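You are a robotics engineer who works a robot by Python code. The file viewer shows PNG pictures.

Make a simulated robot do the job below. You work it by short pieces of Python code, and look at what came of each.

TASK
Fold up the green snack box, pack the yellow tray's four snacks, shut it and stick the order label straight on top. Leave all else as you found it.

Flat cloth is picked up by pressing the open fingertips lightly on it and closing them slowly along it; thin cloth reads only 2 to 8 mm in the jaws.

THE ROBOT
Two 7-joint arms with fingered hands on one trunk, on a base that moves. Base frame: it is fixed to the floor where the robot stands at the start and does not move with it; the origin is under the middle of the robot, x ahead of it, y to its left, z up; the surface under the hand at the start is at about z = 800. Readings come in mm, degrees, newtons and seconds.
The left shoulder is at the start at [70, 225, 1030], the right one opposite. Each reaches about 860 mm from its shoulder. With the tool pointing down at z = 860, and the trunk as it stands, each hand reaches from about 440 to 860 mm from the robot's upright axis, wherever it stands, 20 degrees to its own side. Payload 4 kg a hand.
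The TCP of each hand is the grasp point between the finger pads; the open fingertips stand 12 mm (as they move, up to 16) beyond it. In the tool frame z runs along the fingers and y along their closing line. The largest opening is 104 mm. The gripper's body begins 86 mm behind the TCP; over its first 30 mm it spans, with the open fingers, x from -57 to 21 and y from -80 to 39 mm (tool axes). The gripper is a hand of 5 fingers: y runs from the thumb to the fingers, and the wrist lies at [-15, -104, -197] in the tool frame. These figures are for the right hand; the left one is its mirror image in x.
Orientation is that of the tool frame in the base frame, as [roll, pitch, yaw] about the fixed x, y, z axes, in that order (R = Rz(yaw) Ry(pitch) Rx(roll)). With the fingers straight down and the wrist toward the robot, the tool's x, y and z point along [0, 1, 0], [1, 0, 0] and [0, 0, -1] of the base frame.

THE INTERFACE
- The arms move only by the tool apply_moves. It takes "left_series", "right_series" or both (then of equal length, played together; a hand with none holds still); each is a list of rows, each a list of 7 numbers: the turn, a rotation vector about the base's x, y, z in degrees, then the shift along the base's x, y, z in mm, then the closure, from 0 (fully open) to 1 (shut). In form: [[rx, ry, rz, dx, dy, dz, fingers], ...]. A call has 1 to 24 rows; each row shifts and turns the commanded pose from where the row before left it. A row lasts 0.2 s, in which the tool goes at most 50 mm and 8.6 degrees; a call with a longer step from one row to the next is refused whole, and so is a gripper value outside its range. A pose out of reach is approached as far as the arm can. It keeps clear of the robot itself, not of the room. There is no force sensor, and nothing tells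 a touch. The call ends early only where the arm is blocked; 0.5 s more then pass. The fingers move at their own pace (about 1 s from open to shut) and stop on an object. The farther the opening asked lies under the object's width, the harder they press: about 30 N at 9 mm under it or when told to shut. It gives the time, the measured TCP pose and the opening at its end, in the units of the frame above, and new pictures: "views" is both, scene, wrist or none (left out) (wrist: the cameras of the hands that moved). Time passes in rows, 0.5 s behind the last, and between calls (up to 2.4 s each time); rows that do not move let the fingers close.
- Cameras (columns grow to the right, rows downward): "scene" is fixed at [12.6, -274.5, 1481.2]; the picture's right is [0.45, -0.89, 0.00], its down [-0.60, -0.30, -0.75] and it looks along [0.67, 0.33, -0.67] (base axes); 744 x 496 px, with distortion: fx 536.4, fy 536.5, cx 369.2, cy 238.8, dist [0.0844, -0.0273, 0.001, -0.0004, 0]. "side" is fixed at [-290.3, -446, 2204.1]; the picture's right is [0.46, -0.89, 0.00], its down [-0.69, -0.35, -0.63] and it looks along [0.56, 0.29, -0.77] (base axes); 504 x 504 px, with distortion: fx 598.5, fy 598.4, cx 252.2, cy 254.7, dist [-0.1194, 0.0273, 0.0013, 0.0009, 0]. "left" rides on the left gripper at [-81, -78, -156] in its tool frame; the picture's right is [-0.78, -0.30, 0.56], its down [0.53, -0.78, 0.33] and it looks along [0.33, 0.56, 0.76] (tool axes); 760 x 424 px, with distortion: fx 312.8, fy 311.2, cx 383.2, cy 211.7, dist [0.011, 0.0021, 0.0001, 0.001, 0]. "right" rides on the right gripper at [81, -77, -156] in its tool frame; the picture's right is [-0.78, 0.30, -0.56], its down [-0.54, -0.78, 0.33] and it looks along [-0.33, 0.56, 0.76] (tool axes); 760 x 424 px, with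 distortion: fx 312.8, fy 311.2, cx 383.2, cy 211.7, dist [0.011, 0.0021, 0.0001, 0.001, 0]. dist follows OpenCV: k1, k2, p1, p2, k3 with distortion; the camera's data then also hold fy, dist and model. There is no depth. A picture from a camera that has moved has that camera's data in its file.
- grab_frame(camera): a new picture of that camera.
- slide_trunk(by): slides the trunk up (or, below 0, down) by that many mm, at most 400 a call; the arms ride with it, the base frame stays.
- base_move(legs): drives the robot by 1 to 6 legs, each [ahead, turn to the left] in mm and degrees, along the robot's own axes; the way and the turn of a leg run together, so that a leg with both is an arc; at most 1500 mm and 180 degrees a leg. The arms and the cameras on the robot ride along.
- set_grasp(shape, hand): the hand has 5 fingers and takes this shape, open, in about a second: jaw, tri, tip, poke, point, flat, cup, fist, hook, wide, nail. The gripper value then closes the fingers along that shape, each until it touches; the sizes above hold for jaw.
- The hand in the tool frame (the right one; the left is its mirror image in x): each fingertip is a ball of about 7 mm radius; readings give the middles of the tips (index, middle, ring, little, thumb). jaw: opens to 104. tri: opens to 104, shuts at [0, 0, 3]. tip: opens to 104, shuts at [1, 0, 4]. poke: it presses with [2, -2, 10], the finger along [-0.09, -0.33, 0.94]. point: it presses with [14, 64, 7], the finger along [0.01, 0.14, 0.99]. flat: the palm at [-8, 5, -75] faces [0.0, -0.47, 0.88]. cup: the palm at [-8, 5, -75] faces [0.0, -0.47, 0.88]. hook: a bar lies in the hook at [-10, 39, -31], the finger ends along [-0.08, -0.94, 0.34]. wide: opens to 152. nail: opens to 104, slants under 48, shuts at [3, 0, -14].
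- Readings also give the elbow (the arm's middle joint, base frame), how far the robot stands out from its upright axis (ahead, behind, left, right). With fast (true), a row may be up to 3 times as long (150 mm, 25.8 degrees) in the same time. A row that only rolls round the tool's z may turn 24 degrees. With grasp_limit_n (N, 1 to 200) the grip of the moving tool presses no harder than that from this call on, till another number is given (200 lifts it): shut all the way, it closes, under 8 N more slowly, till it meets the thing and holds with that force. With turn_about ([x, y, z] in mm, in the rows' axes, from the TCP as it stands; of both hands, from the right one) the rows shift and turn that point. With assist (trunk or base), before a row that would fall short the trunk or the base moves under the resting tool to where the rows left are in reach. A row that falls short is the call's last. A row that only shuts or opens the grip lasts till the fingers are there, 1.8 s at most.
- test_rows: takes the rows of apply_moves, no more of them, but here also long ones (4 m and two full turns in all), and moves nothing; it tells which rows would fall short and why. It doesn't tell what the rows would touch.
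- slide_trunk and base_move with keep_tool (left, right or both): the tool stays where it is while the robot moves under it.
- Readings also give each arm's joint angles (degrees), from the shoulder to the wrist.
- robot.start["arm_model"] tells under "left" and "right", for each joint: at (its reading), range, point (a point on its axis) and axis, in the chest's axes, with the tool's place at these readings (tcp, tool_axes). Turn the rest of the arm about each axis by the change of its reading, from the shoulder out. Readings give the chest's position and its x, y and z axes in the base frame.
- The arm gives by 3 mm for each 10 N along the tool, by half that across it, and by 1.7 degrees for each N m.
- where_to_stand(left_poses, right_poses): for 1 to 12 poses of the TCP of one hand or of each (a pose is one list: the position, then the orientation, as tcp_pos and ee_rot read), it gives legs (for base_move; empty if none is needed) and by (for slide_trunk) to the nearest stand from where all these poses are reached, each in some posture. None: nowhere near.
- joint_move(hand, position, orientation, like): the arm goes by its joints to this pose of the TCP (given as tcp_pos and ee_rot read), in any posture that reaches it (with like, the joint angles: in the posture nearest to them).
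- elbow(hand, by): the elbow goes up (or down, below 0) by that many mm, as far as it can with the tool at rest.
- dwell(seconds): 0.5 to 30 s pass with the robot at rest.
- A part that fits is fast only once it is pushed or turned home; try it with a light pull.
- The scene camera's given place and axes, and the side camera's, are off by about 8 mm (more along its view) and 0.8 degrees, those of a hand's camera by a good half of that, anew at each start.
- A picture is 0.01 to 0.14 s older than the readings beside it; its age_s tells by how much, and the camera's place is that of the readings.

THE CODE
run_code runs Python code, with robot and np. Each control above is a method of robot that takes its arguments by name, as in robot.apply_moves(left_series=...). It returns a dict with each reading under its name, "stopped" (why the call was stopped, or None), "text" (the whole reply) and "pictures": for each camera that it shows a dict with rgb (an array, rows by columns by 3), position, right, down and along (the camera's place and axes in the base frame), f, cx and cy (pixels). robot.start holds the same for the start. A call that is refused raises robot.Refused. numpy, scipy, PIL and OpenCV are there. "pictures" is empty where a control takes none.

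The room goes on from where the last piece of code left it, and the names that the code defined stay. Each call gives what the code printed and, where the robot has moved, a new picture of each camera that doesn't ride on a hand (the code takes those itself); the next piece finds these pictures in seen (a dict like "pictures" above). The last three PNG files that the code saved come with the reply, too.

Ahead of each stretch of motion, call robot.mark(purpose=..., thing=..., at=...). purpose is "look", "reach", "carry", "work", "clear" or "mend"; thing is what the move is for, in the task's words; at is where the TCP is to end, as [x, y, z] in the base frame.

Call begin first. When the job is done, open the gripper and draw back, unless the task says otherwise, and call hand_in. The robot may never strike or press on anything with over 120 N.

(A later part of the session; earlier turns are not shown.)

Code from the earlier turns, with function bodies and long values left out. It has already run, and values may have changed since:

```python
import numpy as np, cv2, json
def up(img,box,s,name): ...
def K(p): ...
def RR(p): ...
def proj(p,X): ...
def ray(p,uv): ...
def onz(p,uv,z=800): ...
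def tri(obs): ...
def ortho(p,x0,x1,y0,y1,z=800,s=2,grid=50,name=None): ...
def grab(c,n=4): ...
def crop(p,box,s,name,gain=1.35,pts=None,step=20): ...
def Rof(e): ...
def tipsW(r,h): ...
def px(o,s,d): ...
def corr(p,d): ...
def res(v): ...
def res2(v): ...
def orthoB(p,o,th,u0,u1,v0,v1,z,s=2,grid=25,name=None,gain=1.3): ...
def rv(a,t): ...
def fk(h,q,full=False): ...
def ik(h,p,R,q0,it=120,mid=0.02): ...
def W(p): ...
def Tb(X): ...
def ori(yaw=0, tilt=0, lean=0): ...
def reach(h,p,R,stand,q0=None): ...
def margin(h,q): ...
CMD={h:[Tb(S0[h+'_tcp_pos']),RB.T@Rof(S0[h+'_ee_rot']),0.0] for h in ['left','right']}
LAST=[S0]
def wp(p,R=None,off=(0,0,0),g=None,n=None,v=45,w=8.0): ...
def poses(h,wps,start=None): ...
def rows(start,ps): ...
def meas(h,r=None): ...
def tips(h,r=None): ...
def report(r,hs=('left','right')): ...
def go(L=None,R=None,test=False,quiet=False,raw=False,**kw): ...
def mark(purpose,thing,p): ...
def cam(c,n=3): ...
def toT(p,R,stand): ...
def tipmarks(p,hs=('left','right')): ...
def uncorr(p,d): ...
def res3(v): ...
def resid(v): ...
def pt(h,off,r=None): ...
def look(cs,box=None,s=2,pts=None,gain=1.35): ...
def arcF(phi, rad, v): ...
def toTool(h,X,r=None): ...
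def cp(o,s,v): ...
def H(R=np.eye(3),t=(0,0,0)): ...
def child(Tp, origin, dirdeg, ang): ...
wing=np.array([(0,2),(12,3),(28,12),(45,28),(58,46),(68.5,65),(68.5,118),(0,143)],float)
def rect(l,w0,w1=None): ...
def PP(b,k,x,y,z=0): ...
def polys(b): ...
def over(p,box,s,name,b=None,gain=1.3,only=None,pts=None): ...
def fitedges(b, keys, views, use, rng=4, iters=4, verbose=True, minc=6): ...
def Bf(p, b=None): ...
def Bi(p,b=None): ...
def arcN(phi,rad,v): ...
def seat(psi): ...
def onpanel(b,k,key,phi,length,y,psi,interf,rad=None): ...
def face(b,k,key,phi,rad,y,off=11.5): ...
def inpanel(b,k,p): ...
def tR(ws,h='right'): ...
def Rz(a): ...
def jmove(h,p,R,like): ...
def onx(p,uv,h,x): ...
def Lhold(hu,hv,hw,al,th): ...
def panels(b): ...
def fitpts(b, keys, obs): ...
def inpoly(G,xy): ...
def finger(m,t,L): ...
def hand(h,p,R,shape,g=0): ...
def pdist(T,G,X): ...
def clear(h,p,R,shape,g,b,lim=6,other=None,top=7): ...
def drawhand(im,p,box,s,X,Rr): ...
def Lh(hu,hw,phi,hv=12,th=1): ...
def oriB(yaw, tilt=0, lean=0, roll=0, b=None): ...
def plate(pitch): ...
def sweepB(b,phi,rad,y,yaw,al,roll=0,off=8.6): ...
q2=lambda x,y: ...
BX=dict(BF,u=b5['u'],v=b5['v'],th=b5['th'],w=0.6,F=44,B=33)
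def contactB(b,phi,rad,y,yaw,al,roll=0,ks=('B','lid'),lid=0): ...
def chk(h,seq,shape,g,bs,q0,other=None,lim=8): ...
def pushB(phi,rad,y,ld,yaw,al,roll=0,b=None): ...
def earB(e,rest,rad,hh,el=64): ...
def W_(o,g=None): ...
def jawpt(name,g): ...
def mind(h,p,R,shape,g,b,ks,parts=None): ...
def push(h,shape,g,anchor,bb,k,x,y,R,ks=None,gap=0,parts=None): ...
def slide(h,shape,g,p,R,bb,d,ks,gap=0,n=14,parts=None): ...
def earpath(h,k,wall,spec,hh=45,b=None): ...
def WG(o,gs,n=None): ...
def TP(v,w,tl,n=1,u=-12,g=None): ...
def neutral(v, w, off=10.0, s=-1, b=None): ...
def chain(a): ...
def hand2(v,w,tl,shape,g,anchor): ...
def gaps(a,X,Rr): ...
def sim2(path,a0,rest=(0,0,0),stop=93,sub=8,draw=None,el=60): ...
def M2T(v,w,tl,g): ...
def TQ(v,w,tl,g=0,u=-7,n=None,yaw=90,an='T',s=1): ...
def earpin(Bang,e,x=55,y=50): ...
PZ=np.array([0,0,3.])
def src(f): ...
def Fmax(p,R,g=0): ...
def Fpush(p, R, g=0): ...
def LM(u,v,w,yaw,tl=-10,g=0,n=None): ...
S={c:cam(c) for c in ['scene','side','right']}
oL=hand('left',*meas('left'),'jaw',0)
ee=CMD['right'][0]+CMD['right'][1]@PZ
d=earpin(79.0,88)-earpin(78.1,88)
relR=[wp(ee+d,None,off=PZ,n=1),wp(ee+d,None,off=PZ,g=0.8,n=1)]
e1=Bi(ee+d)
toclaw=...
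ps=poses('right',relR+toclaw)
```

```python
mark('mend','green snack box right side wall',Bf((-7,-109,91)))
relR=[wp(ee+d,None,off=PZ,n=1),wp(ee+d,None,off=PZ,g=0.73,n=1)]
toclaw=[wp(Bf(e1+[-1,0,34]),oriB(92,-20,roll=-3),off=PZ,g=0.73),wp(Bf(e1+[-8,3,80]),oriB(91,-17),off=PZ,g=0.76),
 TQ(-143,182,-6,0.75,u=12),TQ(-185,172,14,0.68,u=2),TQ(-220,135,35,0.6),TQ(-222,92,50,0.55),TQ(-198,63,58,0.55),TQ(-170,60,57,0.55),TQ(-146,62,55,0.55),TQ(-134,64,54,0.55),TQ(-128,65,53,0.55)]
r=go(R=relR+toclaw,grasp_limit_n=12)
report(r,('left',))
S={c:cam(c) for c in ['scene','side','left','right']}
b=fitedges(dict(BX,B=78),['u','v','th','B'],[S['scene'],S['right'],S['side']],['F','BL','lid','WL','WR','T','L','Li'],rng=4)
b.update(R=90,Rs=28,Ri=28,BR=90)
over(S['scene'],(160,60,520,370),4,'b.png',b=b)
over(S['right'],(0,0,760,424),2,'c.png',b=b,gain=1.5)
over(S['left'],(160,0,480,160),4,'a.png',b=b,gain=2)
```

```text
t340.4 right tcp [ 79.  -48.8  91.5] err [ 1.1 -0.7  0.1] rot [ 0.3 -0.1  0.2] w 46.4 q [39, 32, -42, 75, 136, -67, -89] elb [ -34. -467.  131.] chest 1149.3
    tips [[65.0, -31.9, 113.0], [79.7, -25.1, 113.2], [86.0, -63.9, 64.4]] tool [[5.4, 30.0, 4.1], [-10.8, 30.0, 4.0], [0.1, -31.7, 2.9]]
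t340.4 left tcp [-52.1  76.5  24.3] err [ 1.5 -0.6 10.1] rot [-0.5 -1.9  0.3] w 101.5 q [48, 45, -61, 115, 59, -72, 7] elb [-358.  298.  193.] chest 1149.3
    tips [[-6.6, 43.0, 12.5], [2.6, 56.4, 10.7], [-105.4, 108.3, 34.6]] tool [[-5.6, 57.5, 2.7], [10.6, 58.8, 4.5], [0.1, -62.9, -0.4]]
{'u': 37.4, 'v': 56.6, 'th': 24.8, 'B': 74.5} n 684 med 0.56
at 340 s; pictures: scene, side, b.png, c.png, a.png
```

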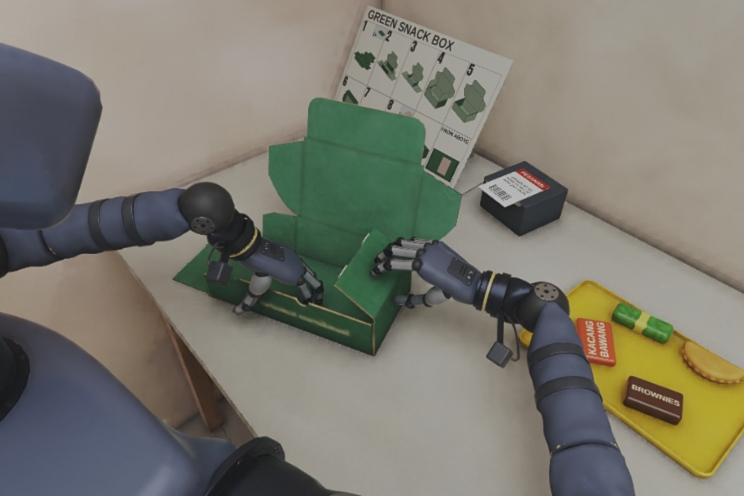

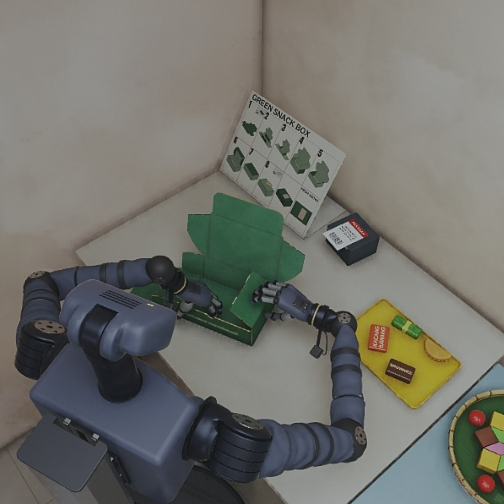

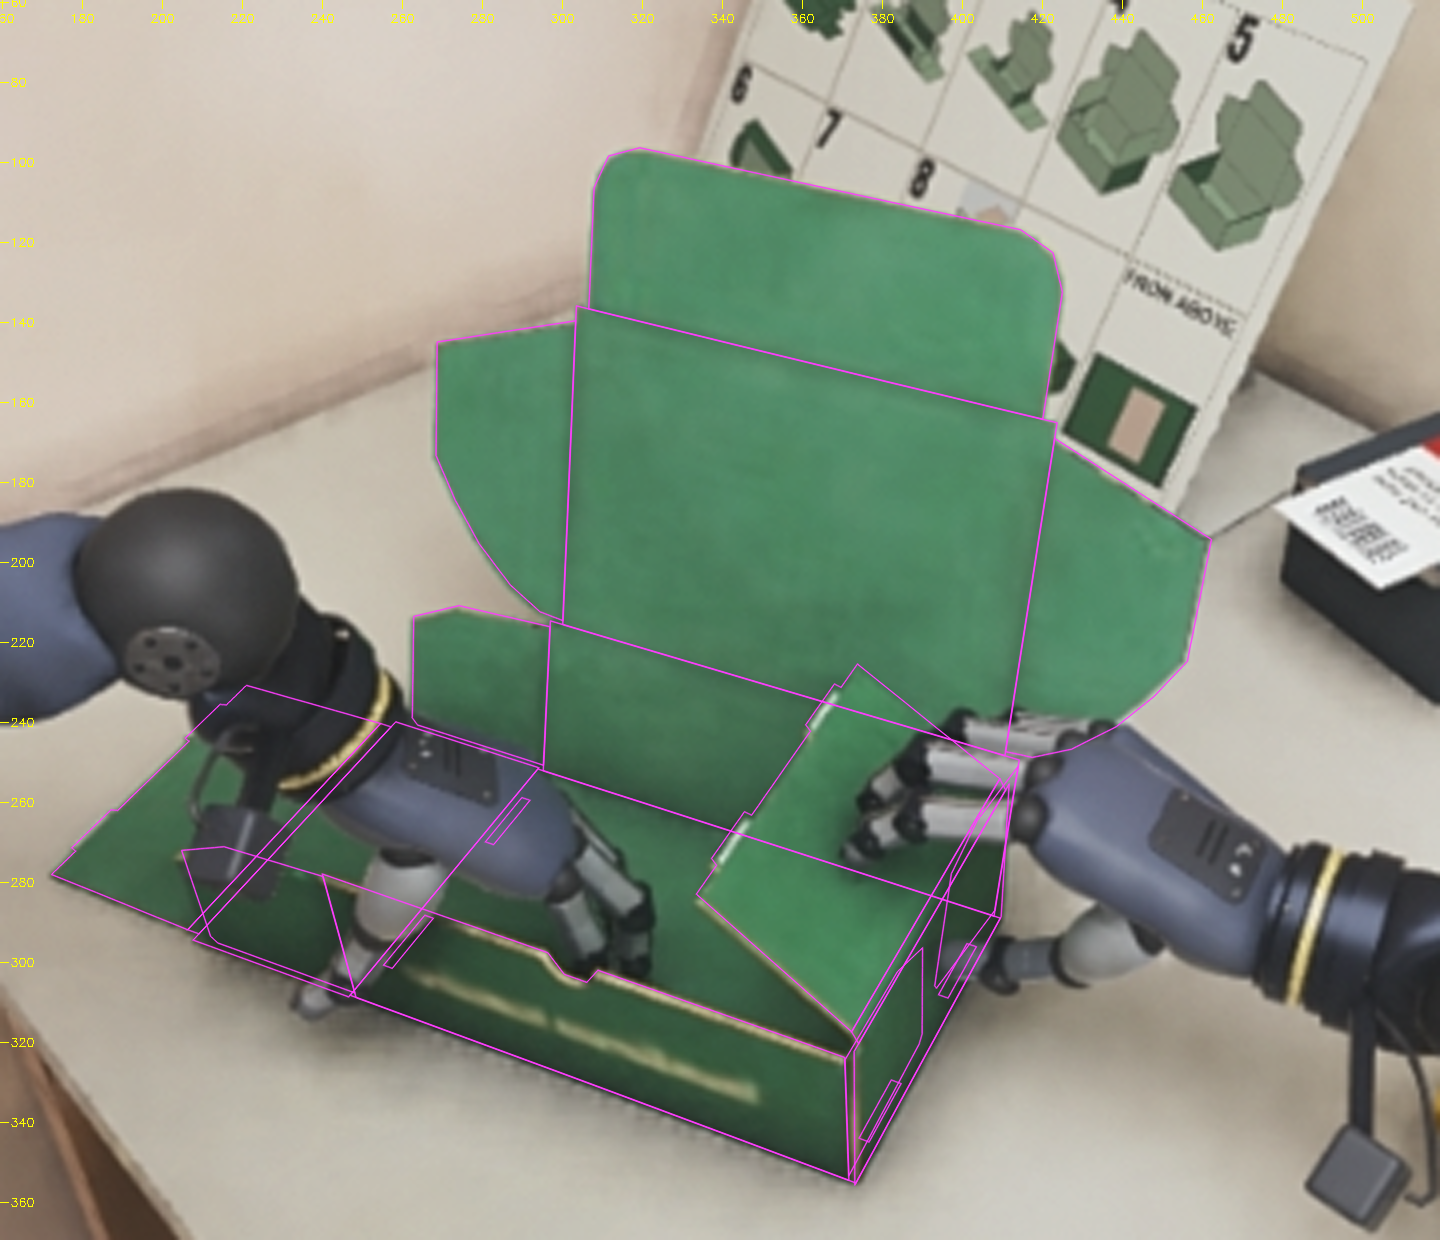

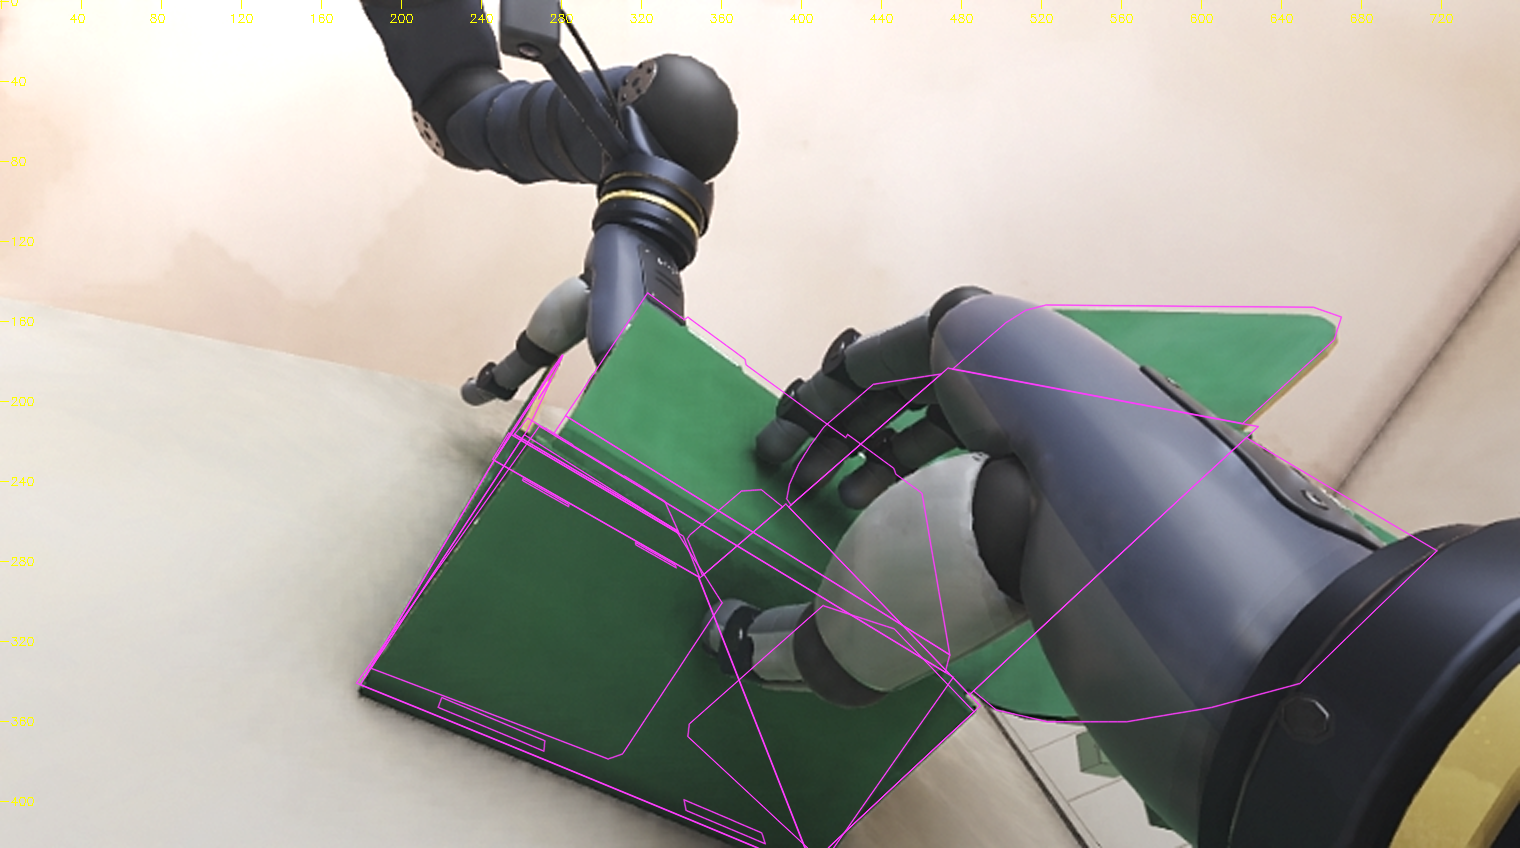

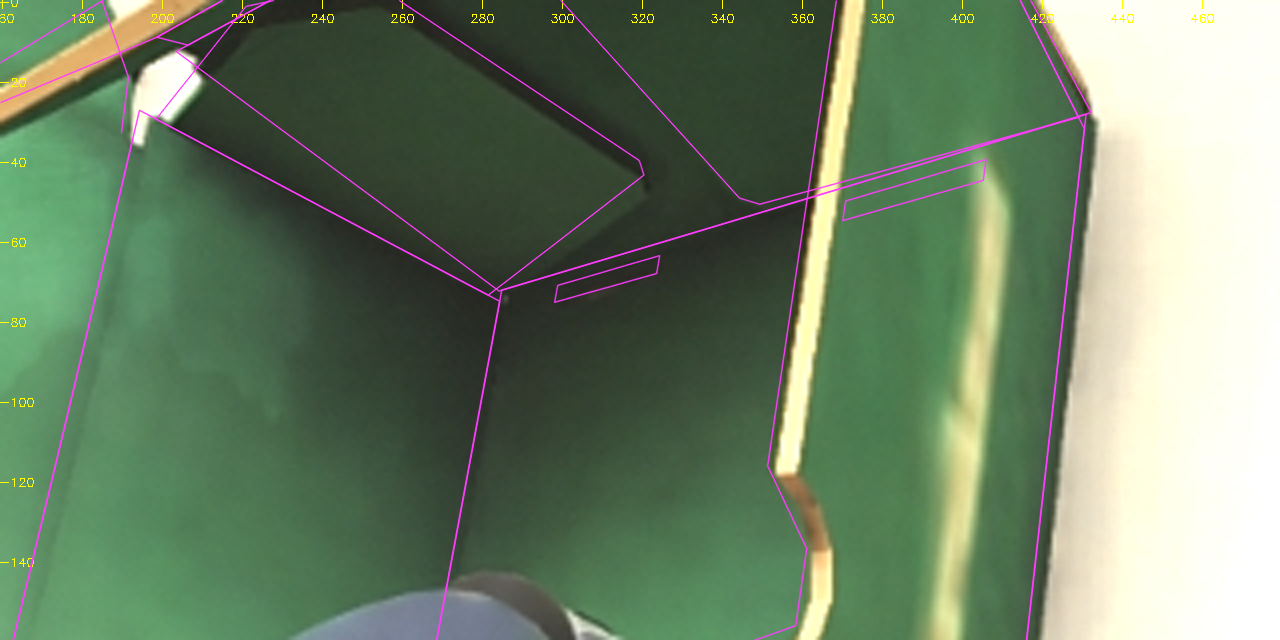

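```python
BX.update(u=37.4,v=56.3,th=24.85,B=74.5)
mark('work','green snack box right inner wall (roll over)',Bf((-7,-112,72)))
r=go(R=[TQ(-131,63,47,0.55,n=1),TQ(-134,61,41,0.55,n=1),TQ(-136,59,35,0.55,n=1),TQ(-138,58,30,0.55,n=1),TQ(-140,57,26,0.55,n=1)])
print(Bi(tips('right')).round(1))
S={c:cam(c) for c in ['scene','side','left','right']}
b=fitedges(dict(BX,B=76),['B'],[S['scene'],S['right'],S['side']],['BL','lid','WL','WR','T'],rng=6)
b.update(R=78,Rs=45,Ri=62,BR=87)
over(S['scene'],(160,60,520,370),4,'b.png',b=b)
over(S['right'],(100,100,600,424),3,'c.png',b=None,gain=1.5)
over(S['left'],(120,0,480,160),4,'a.png',b=None,gain=2)
```

```text
t341.9 right tcp [ 79.6 -50.   75.5] err [ 1.  -0.7  2.5] rot [ 0.3 -0.3  0.1] w 48.1 q [53, 37, -57, 85, 116, -60, -67] elb [   8. -471.  192.] chest 1150.4
    tips [[61.5, -25.8, 85.6], [76.4, -18.2, 85.8], [91.0, -74.6, 58.9]] tool [[6.1, 31.0, 4.0], [-10.6, 31.6, 4.2], [0.1, -31.7, 2.9]]
[[ -12.6  -84.6   85.6]
 [   4.1  -83.9   85.8]
 [  20.8  -86.7   89.6]
 [  36.1  -89.8  101.2]
 [  -6.3 -141.3   58.9]]
{'B': 74.8} n 388 med 0.72
at 342 s; pictures: scene, side, b.png, c.png, a.png
```

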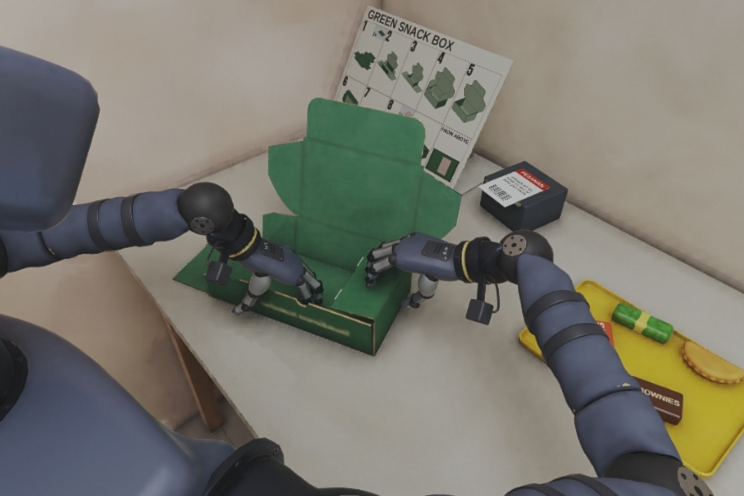

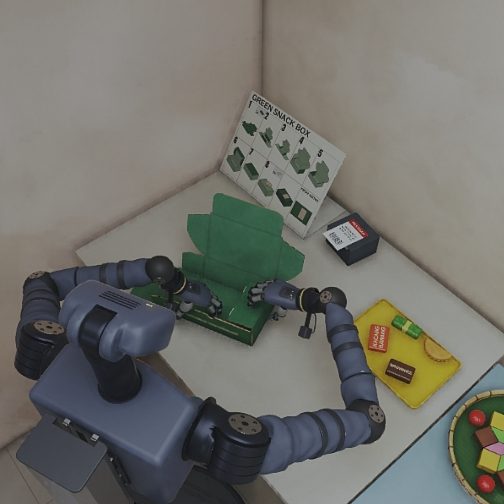

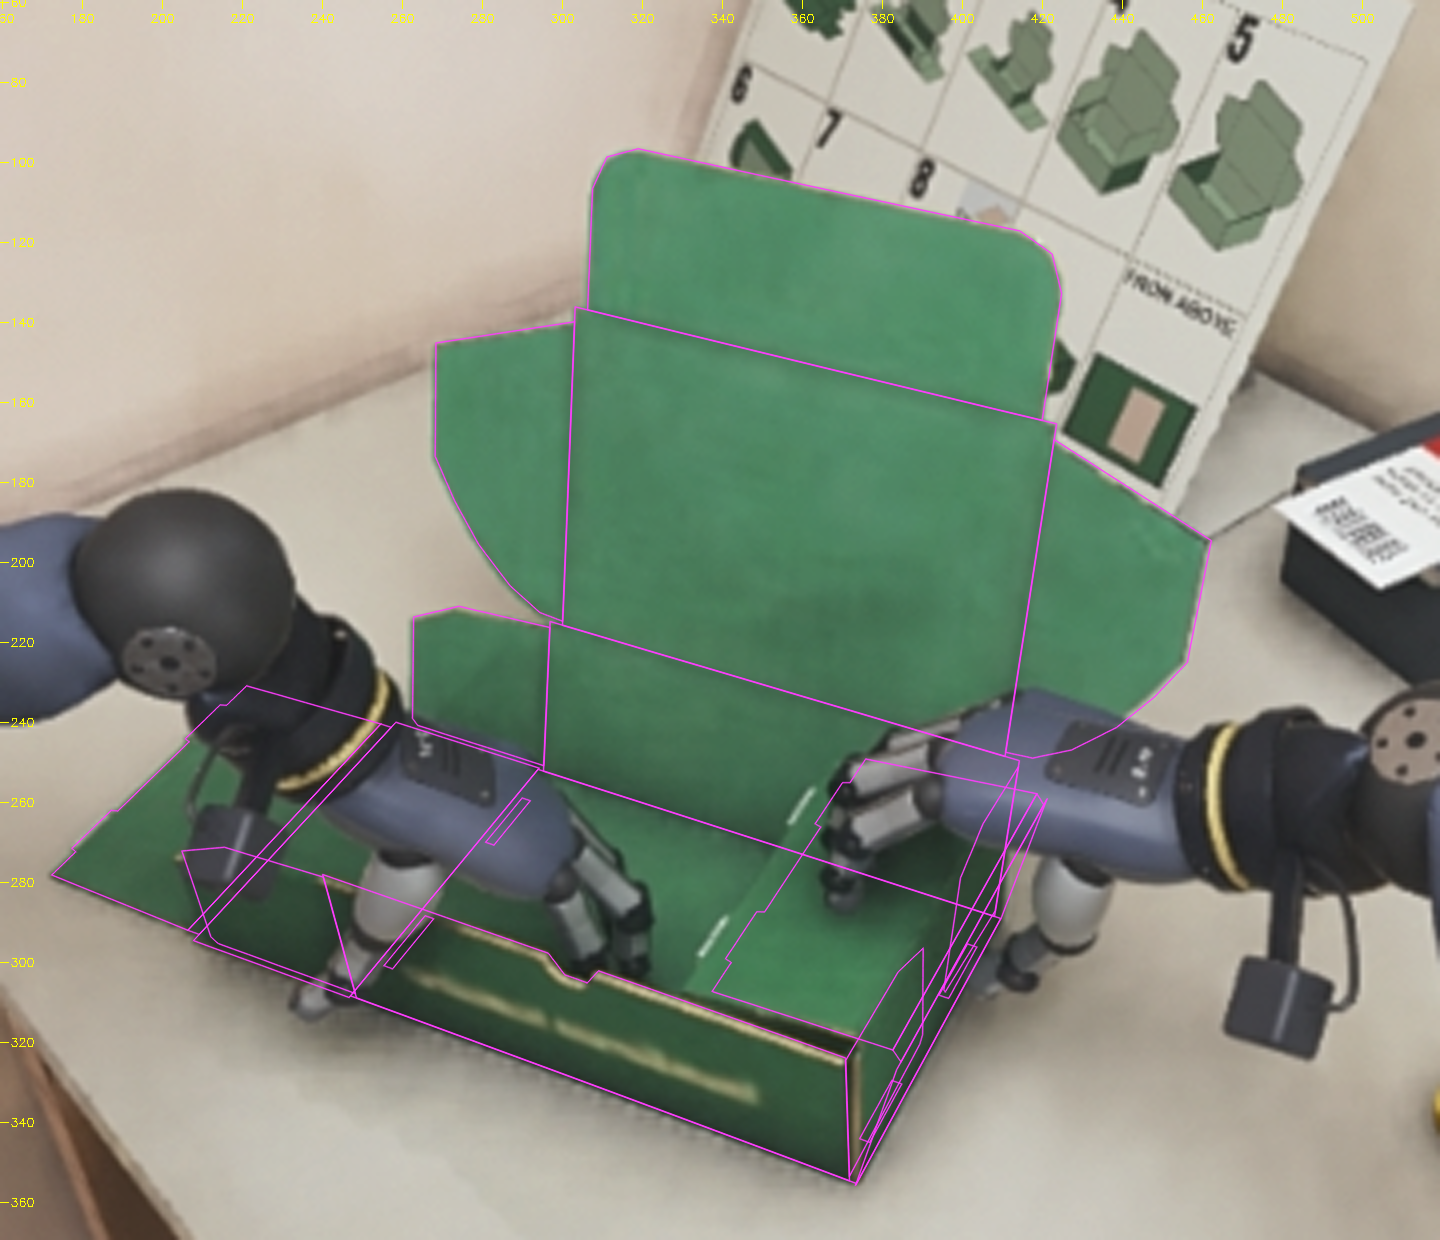

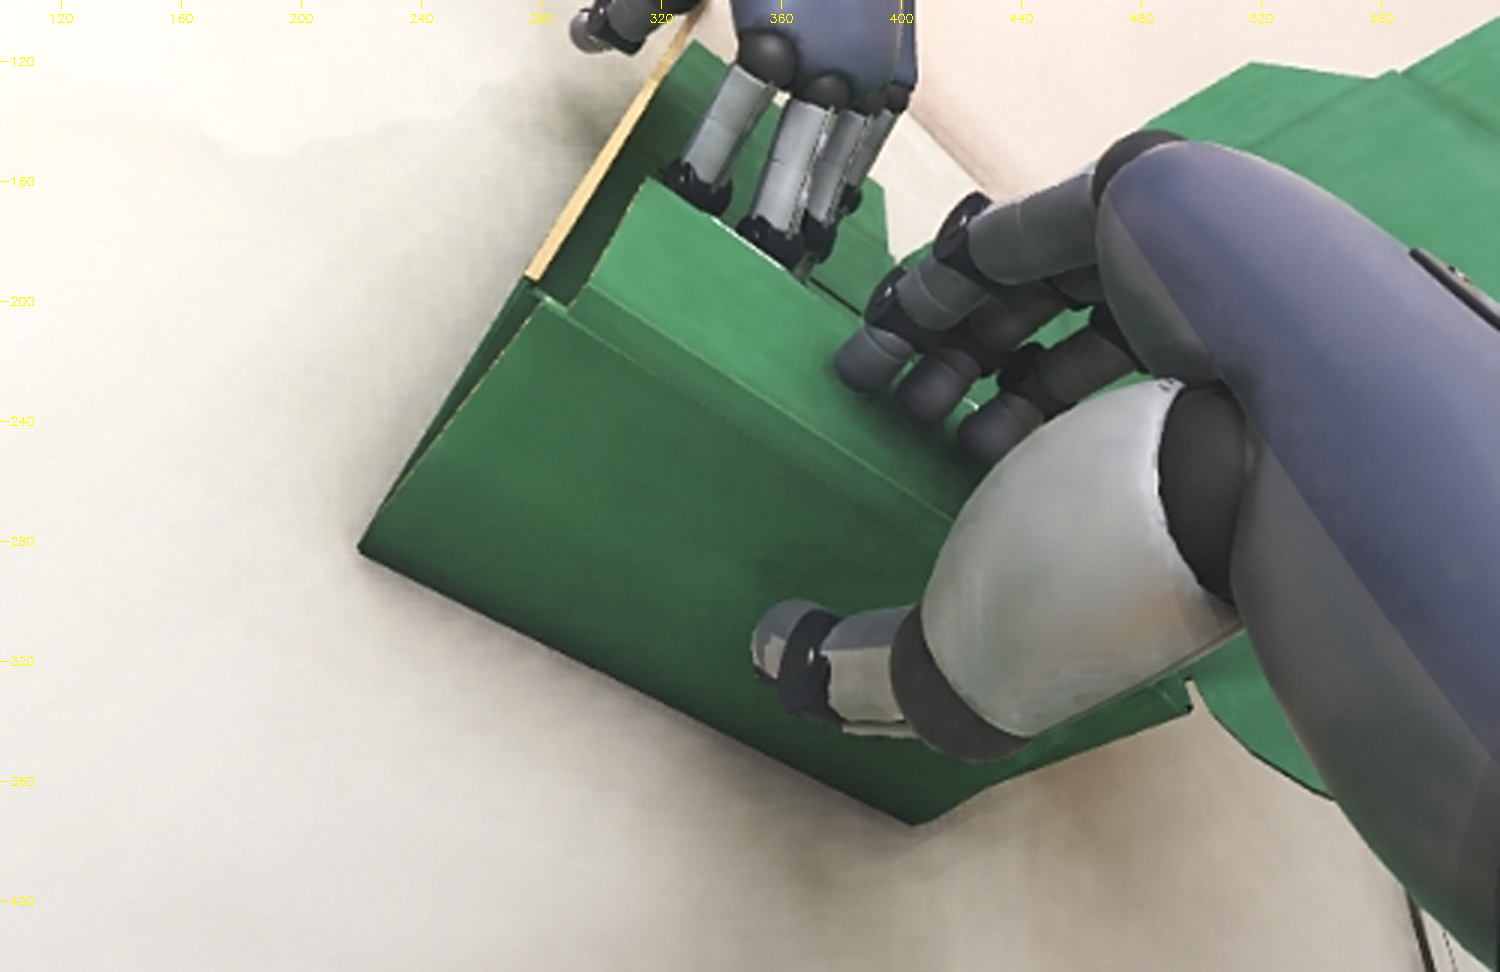

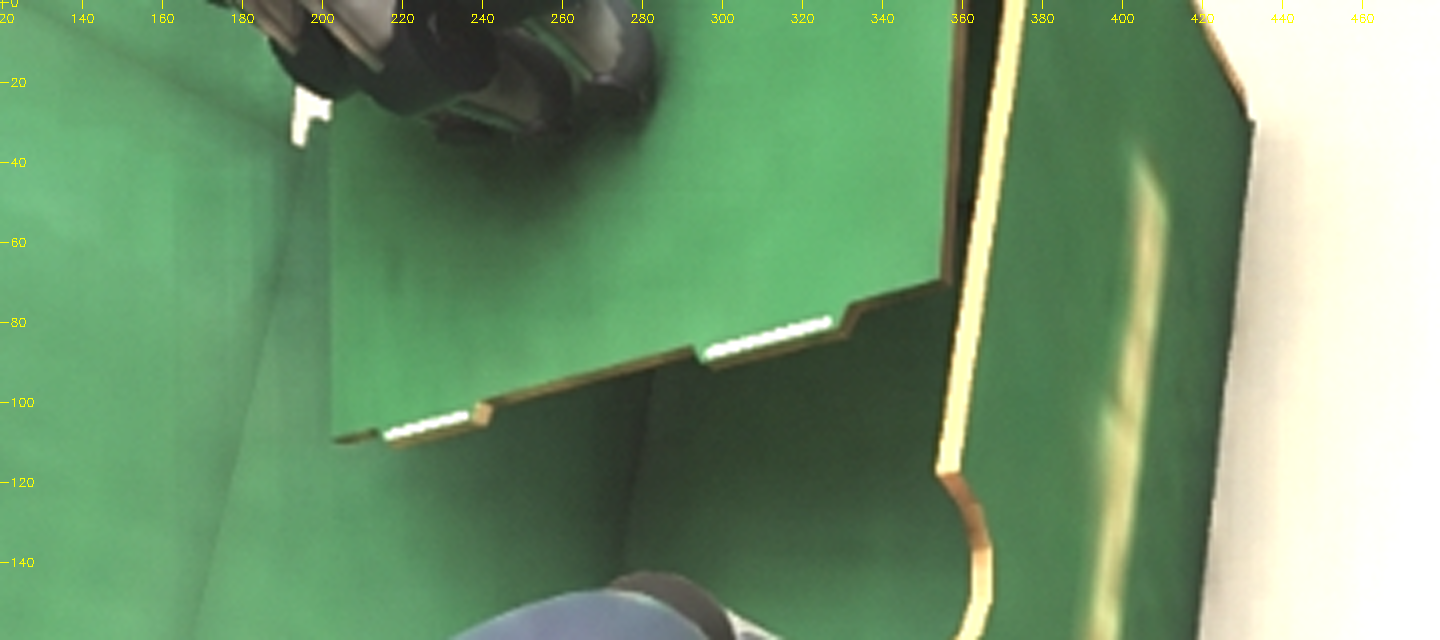

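```python
r=go(R=[TQ(-152,57,26,0.55,n=3)])
print(Bi(tips('right')).round(1))
S={c:cam(c) for c in ['scene','side','left','right']}
b=fitedges(dict(BX,B=78),['B'],[S['scene'],S['right'],S['side']],['BL','lid','WL','WR','T'],rng=8)
b.update(R=81,Rs=45,Ri=62,BR=87)
over(S['scene'],(160,60,520,370),4,'b.png',b=b)
over(S['right'],(100,100,600,424),3,'c.png',b=None,gain=1.5)
over(S['left'],(120,0,480,160),4,'a.png',b=None,gain=2)
```

```text
t343.0 right tcp [ 83.2 -58.2  78.2] err [-0.4  2.   5.2] rot [ 0.4 -0.1  0.2] w 48.4 q [52, 38, -57, 85, 116, -61, -68] elb [   7. -475.  191.] chest 1148.4
    tips [[65.1, -34.0, 88.3], [80.1, -24.2, 89.2], [94.7, -82.8, 61.6]] tool [[6.1, 31.0, 4.0], [-11.6, 33.7, 4.4], [0.1, -31.7, 2.9]]
[[ -12.8  -93.6   88.3]
 [   4.9  -91.    89.2]
 [  20.7  -95.7   92.3]
 [  35.9  -98.8  103.9]
 [  -6.4 -150.3   61.6]]
{'B': 74.6} n 423 med 0.71
at 343 s; pictures: scene, side, b.png, c.png, a.png
```

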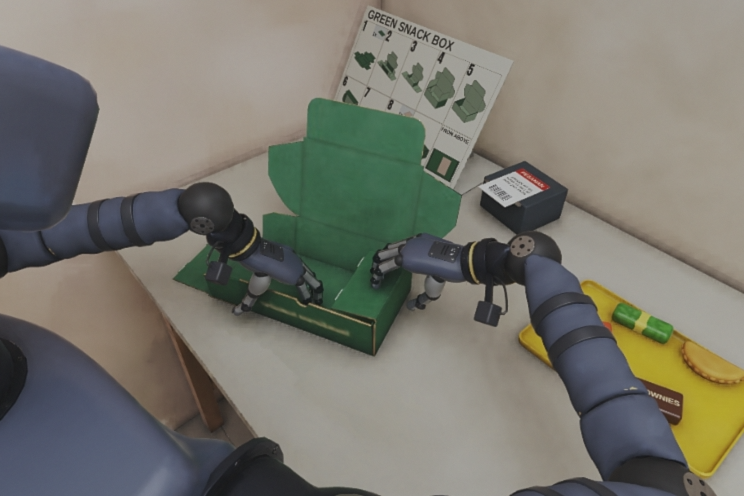

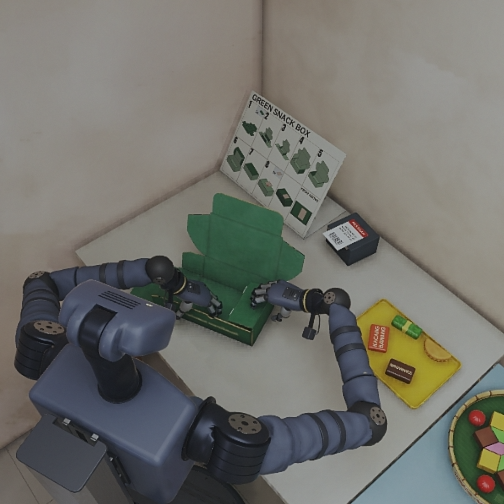

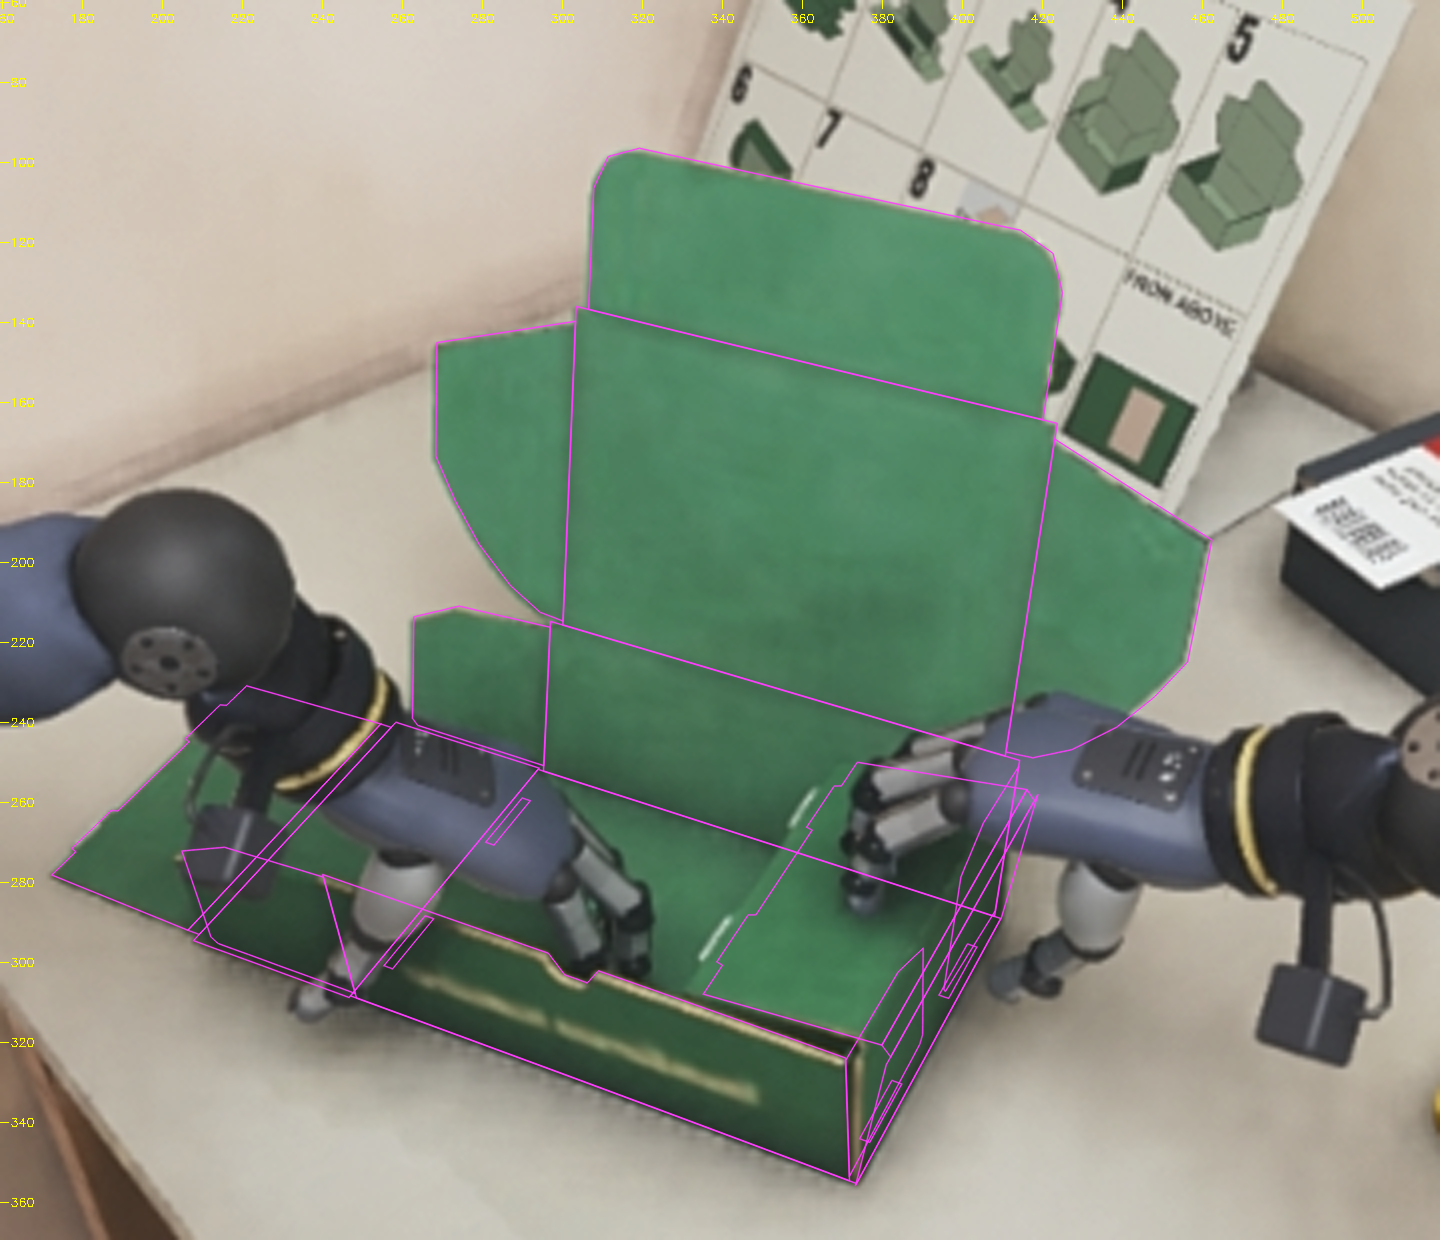

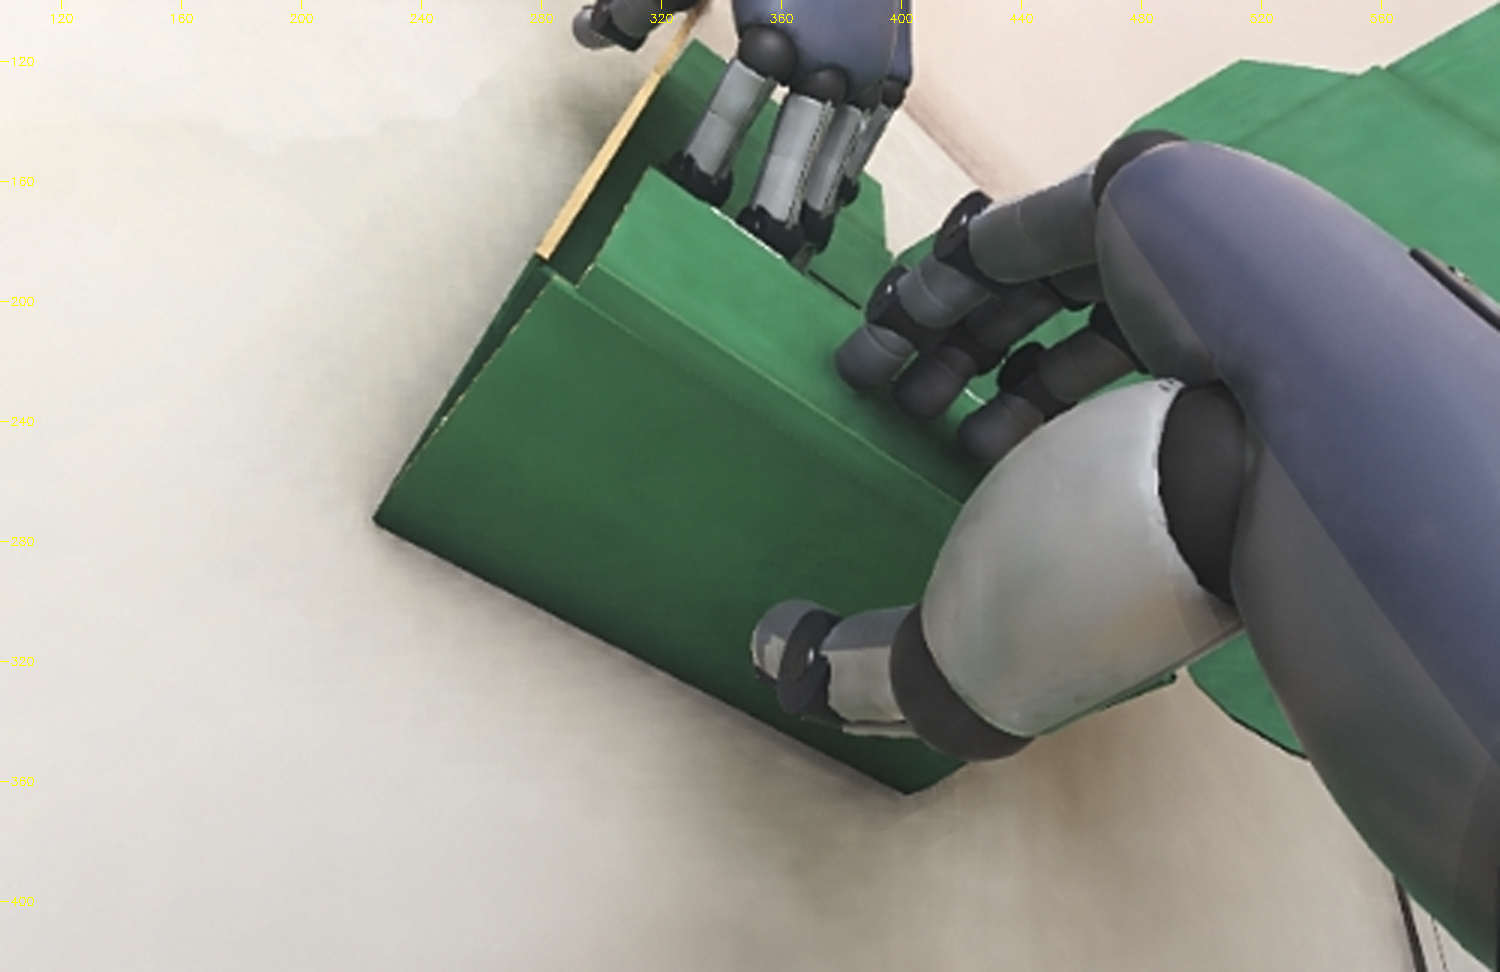

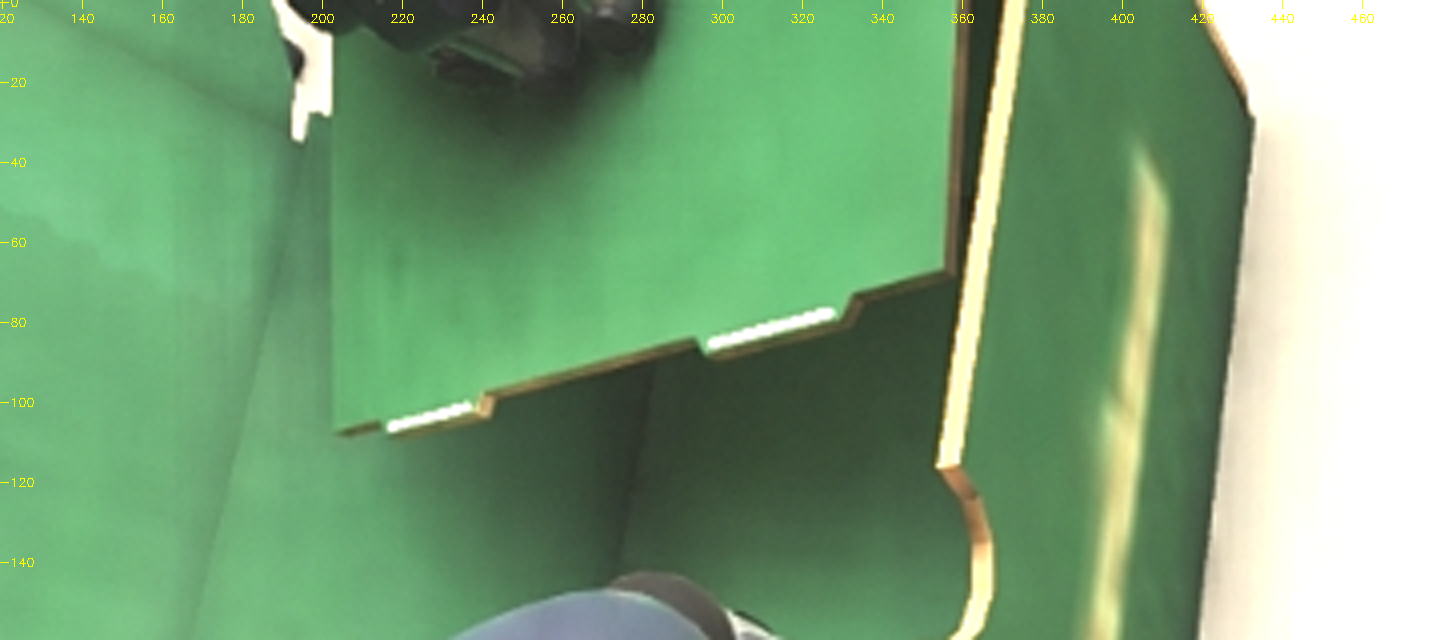

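```python
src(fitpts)
S={c:cam(c,5) for c in ['scene','side','left','right']}
crop(S['right'],(260,140,360,230),12,'a.png',gain=1.6)
crop(S['scene'],(320,270,420,365),10,'b.png',gain=1.8)
print(wing)
```

```text
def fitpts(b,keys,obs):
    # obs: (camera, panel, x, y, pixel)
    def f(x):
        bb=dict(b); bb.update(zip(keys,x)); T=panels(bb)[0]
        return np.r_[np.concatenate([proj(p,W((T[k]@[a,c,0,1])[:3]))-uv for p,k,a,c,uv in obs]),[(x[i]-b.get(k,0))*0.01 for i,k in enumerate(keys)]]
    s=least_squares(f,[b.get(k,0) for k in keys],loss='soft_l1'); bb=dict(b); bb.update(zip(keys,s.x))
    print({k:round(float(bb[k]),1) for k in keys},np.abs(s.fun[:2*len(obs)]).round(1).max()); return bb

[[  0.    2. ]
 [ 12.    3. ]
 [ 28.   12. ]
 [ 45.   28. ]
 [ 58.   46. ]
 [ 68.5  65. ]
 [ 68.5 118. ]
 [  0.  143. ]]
at 343 s; pictures: a.png, b.png
```

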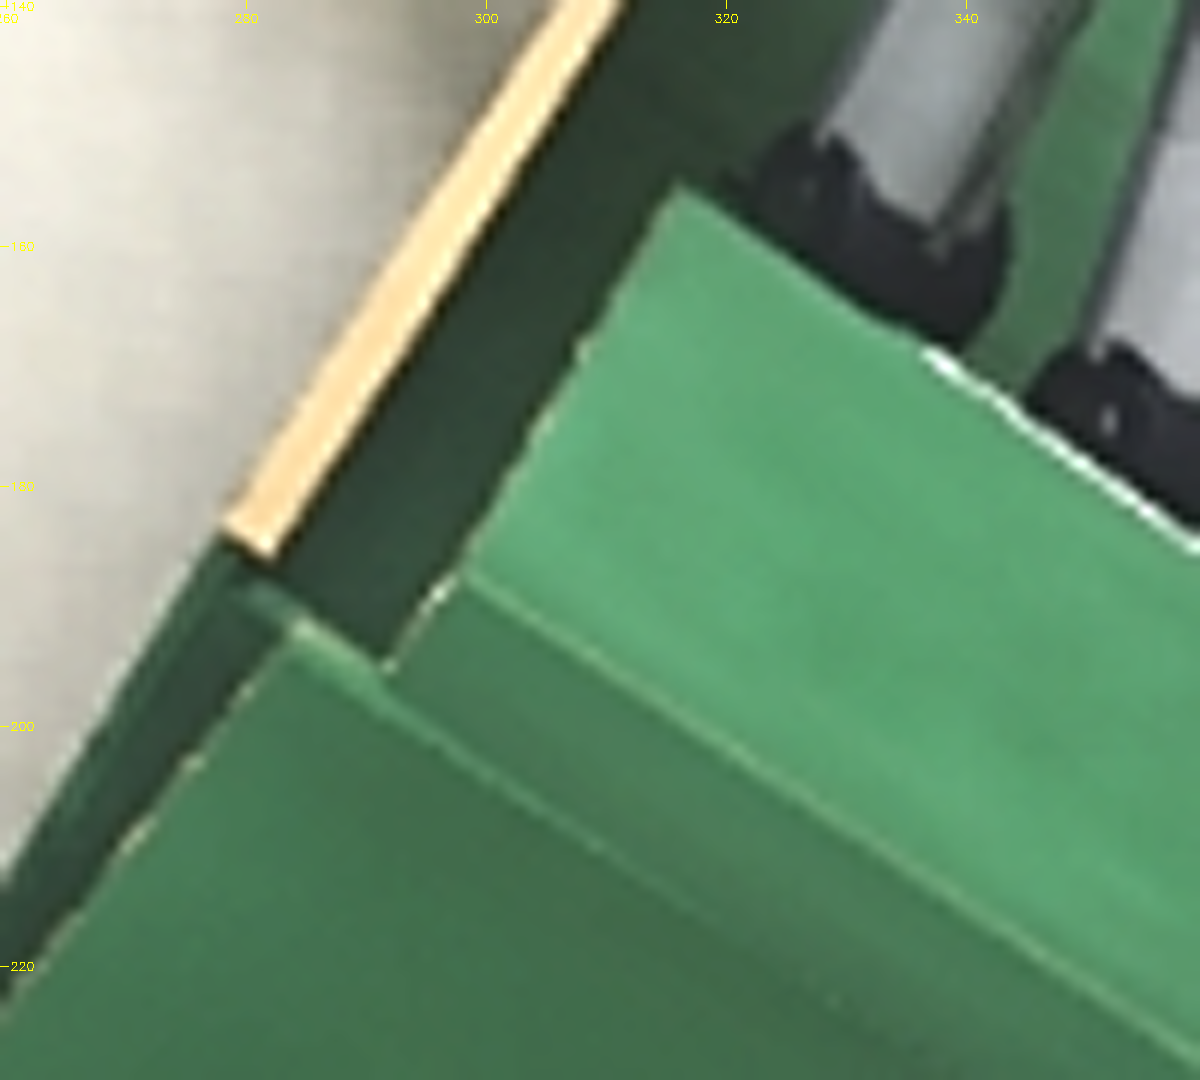

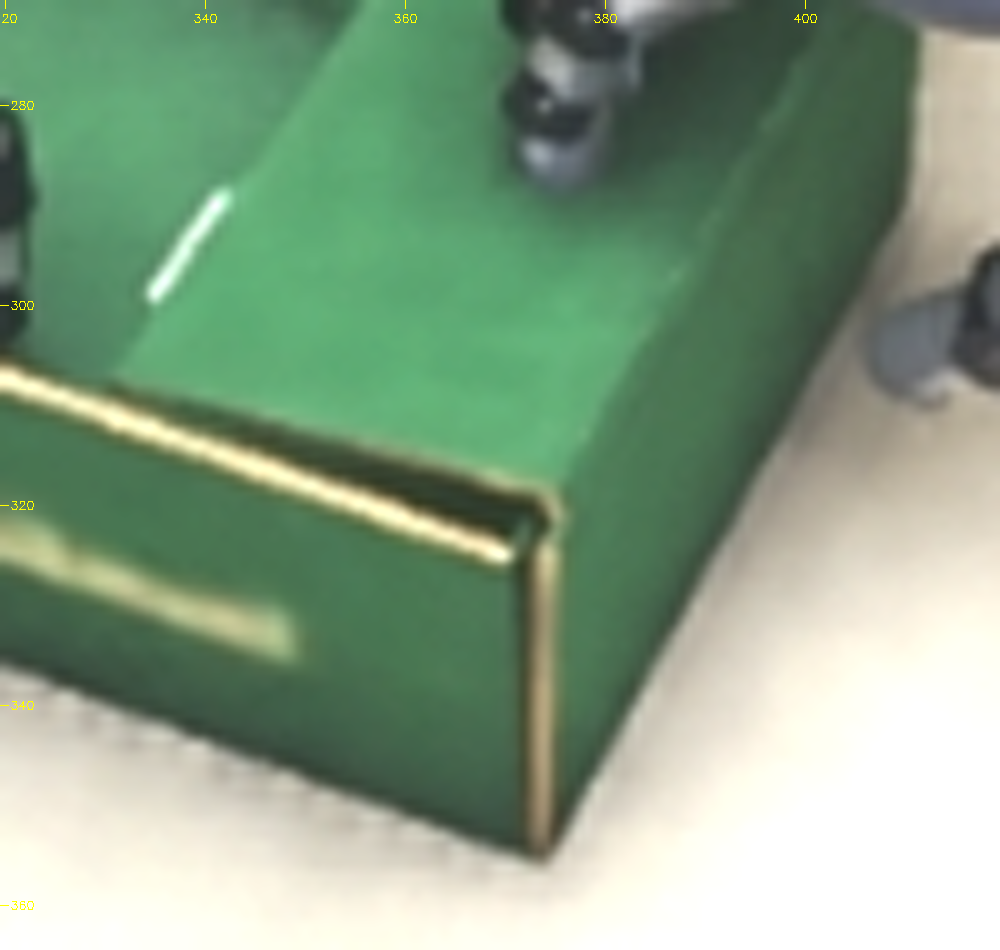

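```python
def ray(p,uv):
    K=np.array([[p['f'],0,p['cx']],[0,p.get('fy',p['f']),p['cy']],[0,0,1.]])
    x=cv2.undistortPoints(np.array([[uv]],float),K,np.array(p.get('dist',[0,0,0,0,0]),float))[0,0]
    d=np.array(p['right'])*x[0]+np.array(p['down'])*x[1]+np.array(p['along']); o=np.array(p['position'],float)
    o1=Tb(o); return o1,Tb(o+d)-o1
def onB(p,uv,ax,val):
    o,d=ray(p,uv); a=Bi(o); e=Bi(o+d)-a; return a+e*(val-a[ax])/e[ax]
def tri(obs):
    A=np.zeros((3,3)); c=np.zeros(3)
    for p,uv in obs:
        o,d=ray(p,uv); d=d/np.linalg.norm(d); M=np.eye(3)-np.outer(d,d); A+=M; c+=M@o
    return np.linalg.solve(A,c)
pr=S['right']
for nm,uv,uu in [('outer bottom',(224.5,272),-78),('outer top',(283.5,192),-78),('strip low',(291.5,195.5),-74),('strip top',(298,187),-74),('tip',(316,154.7),-71),('F top',(279.7,184),-79.5)]:
    print(nm,onB(pr,uv,0,uu).round(1))
ps_=S['scene']
for nm,uv,uu in [('outer bottom',(373.5,355),-78),('outer top',(374,323.5),-78),('strip top',(373.5,318.5),-74),('tip',(331,307.5),-71),('F top',(370.5,325),-79.5)]:
    print(nm,onB(ps_,uv,0,uu).round(1))
print(Bi(tri([(pr,(316,154.7)),(ps_,(331,307.5)),(S['left'],(358,67.5))])))
print(Bi(tri([(pr,(279.7,184)),(ps_,(370.5,325))])),Bi(tri([(pr,(283.5,192)),(ps_,(374,323.5))])))
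```

```text
outer bottom [ -78.  -142.5   30.3]
outer top [ -78.  -129.6   86.2]
strip low [ -74. -131.   88.]
strip top [ -74.  -130.4   93.9]
tip [-71.  -51.5  76.6]
F top [-79.5 -59.5  43.1]
outer bottom [ -78.  -117.7    4.3]
outer top [ -78.  -118.8   80.3]
strip top [ -74.  -116.2   85.9]
tip [-71.  -43.7  73. ]
F top [ -79.5 -113.8   76.1]
[-71.12275221 -42.88698095  71.51810296]
[ -81.41687171 -114.66492095   78.98450432] [ -77.19105067 -118.4122382    78.85214463]
at 343 s; pictures: none, as the robot has not moved
```

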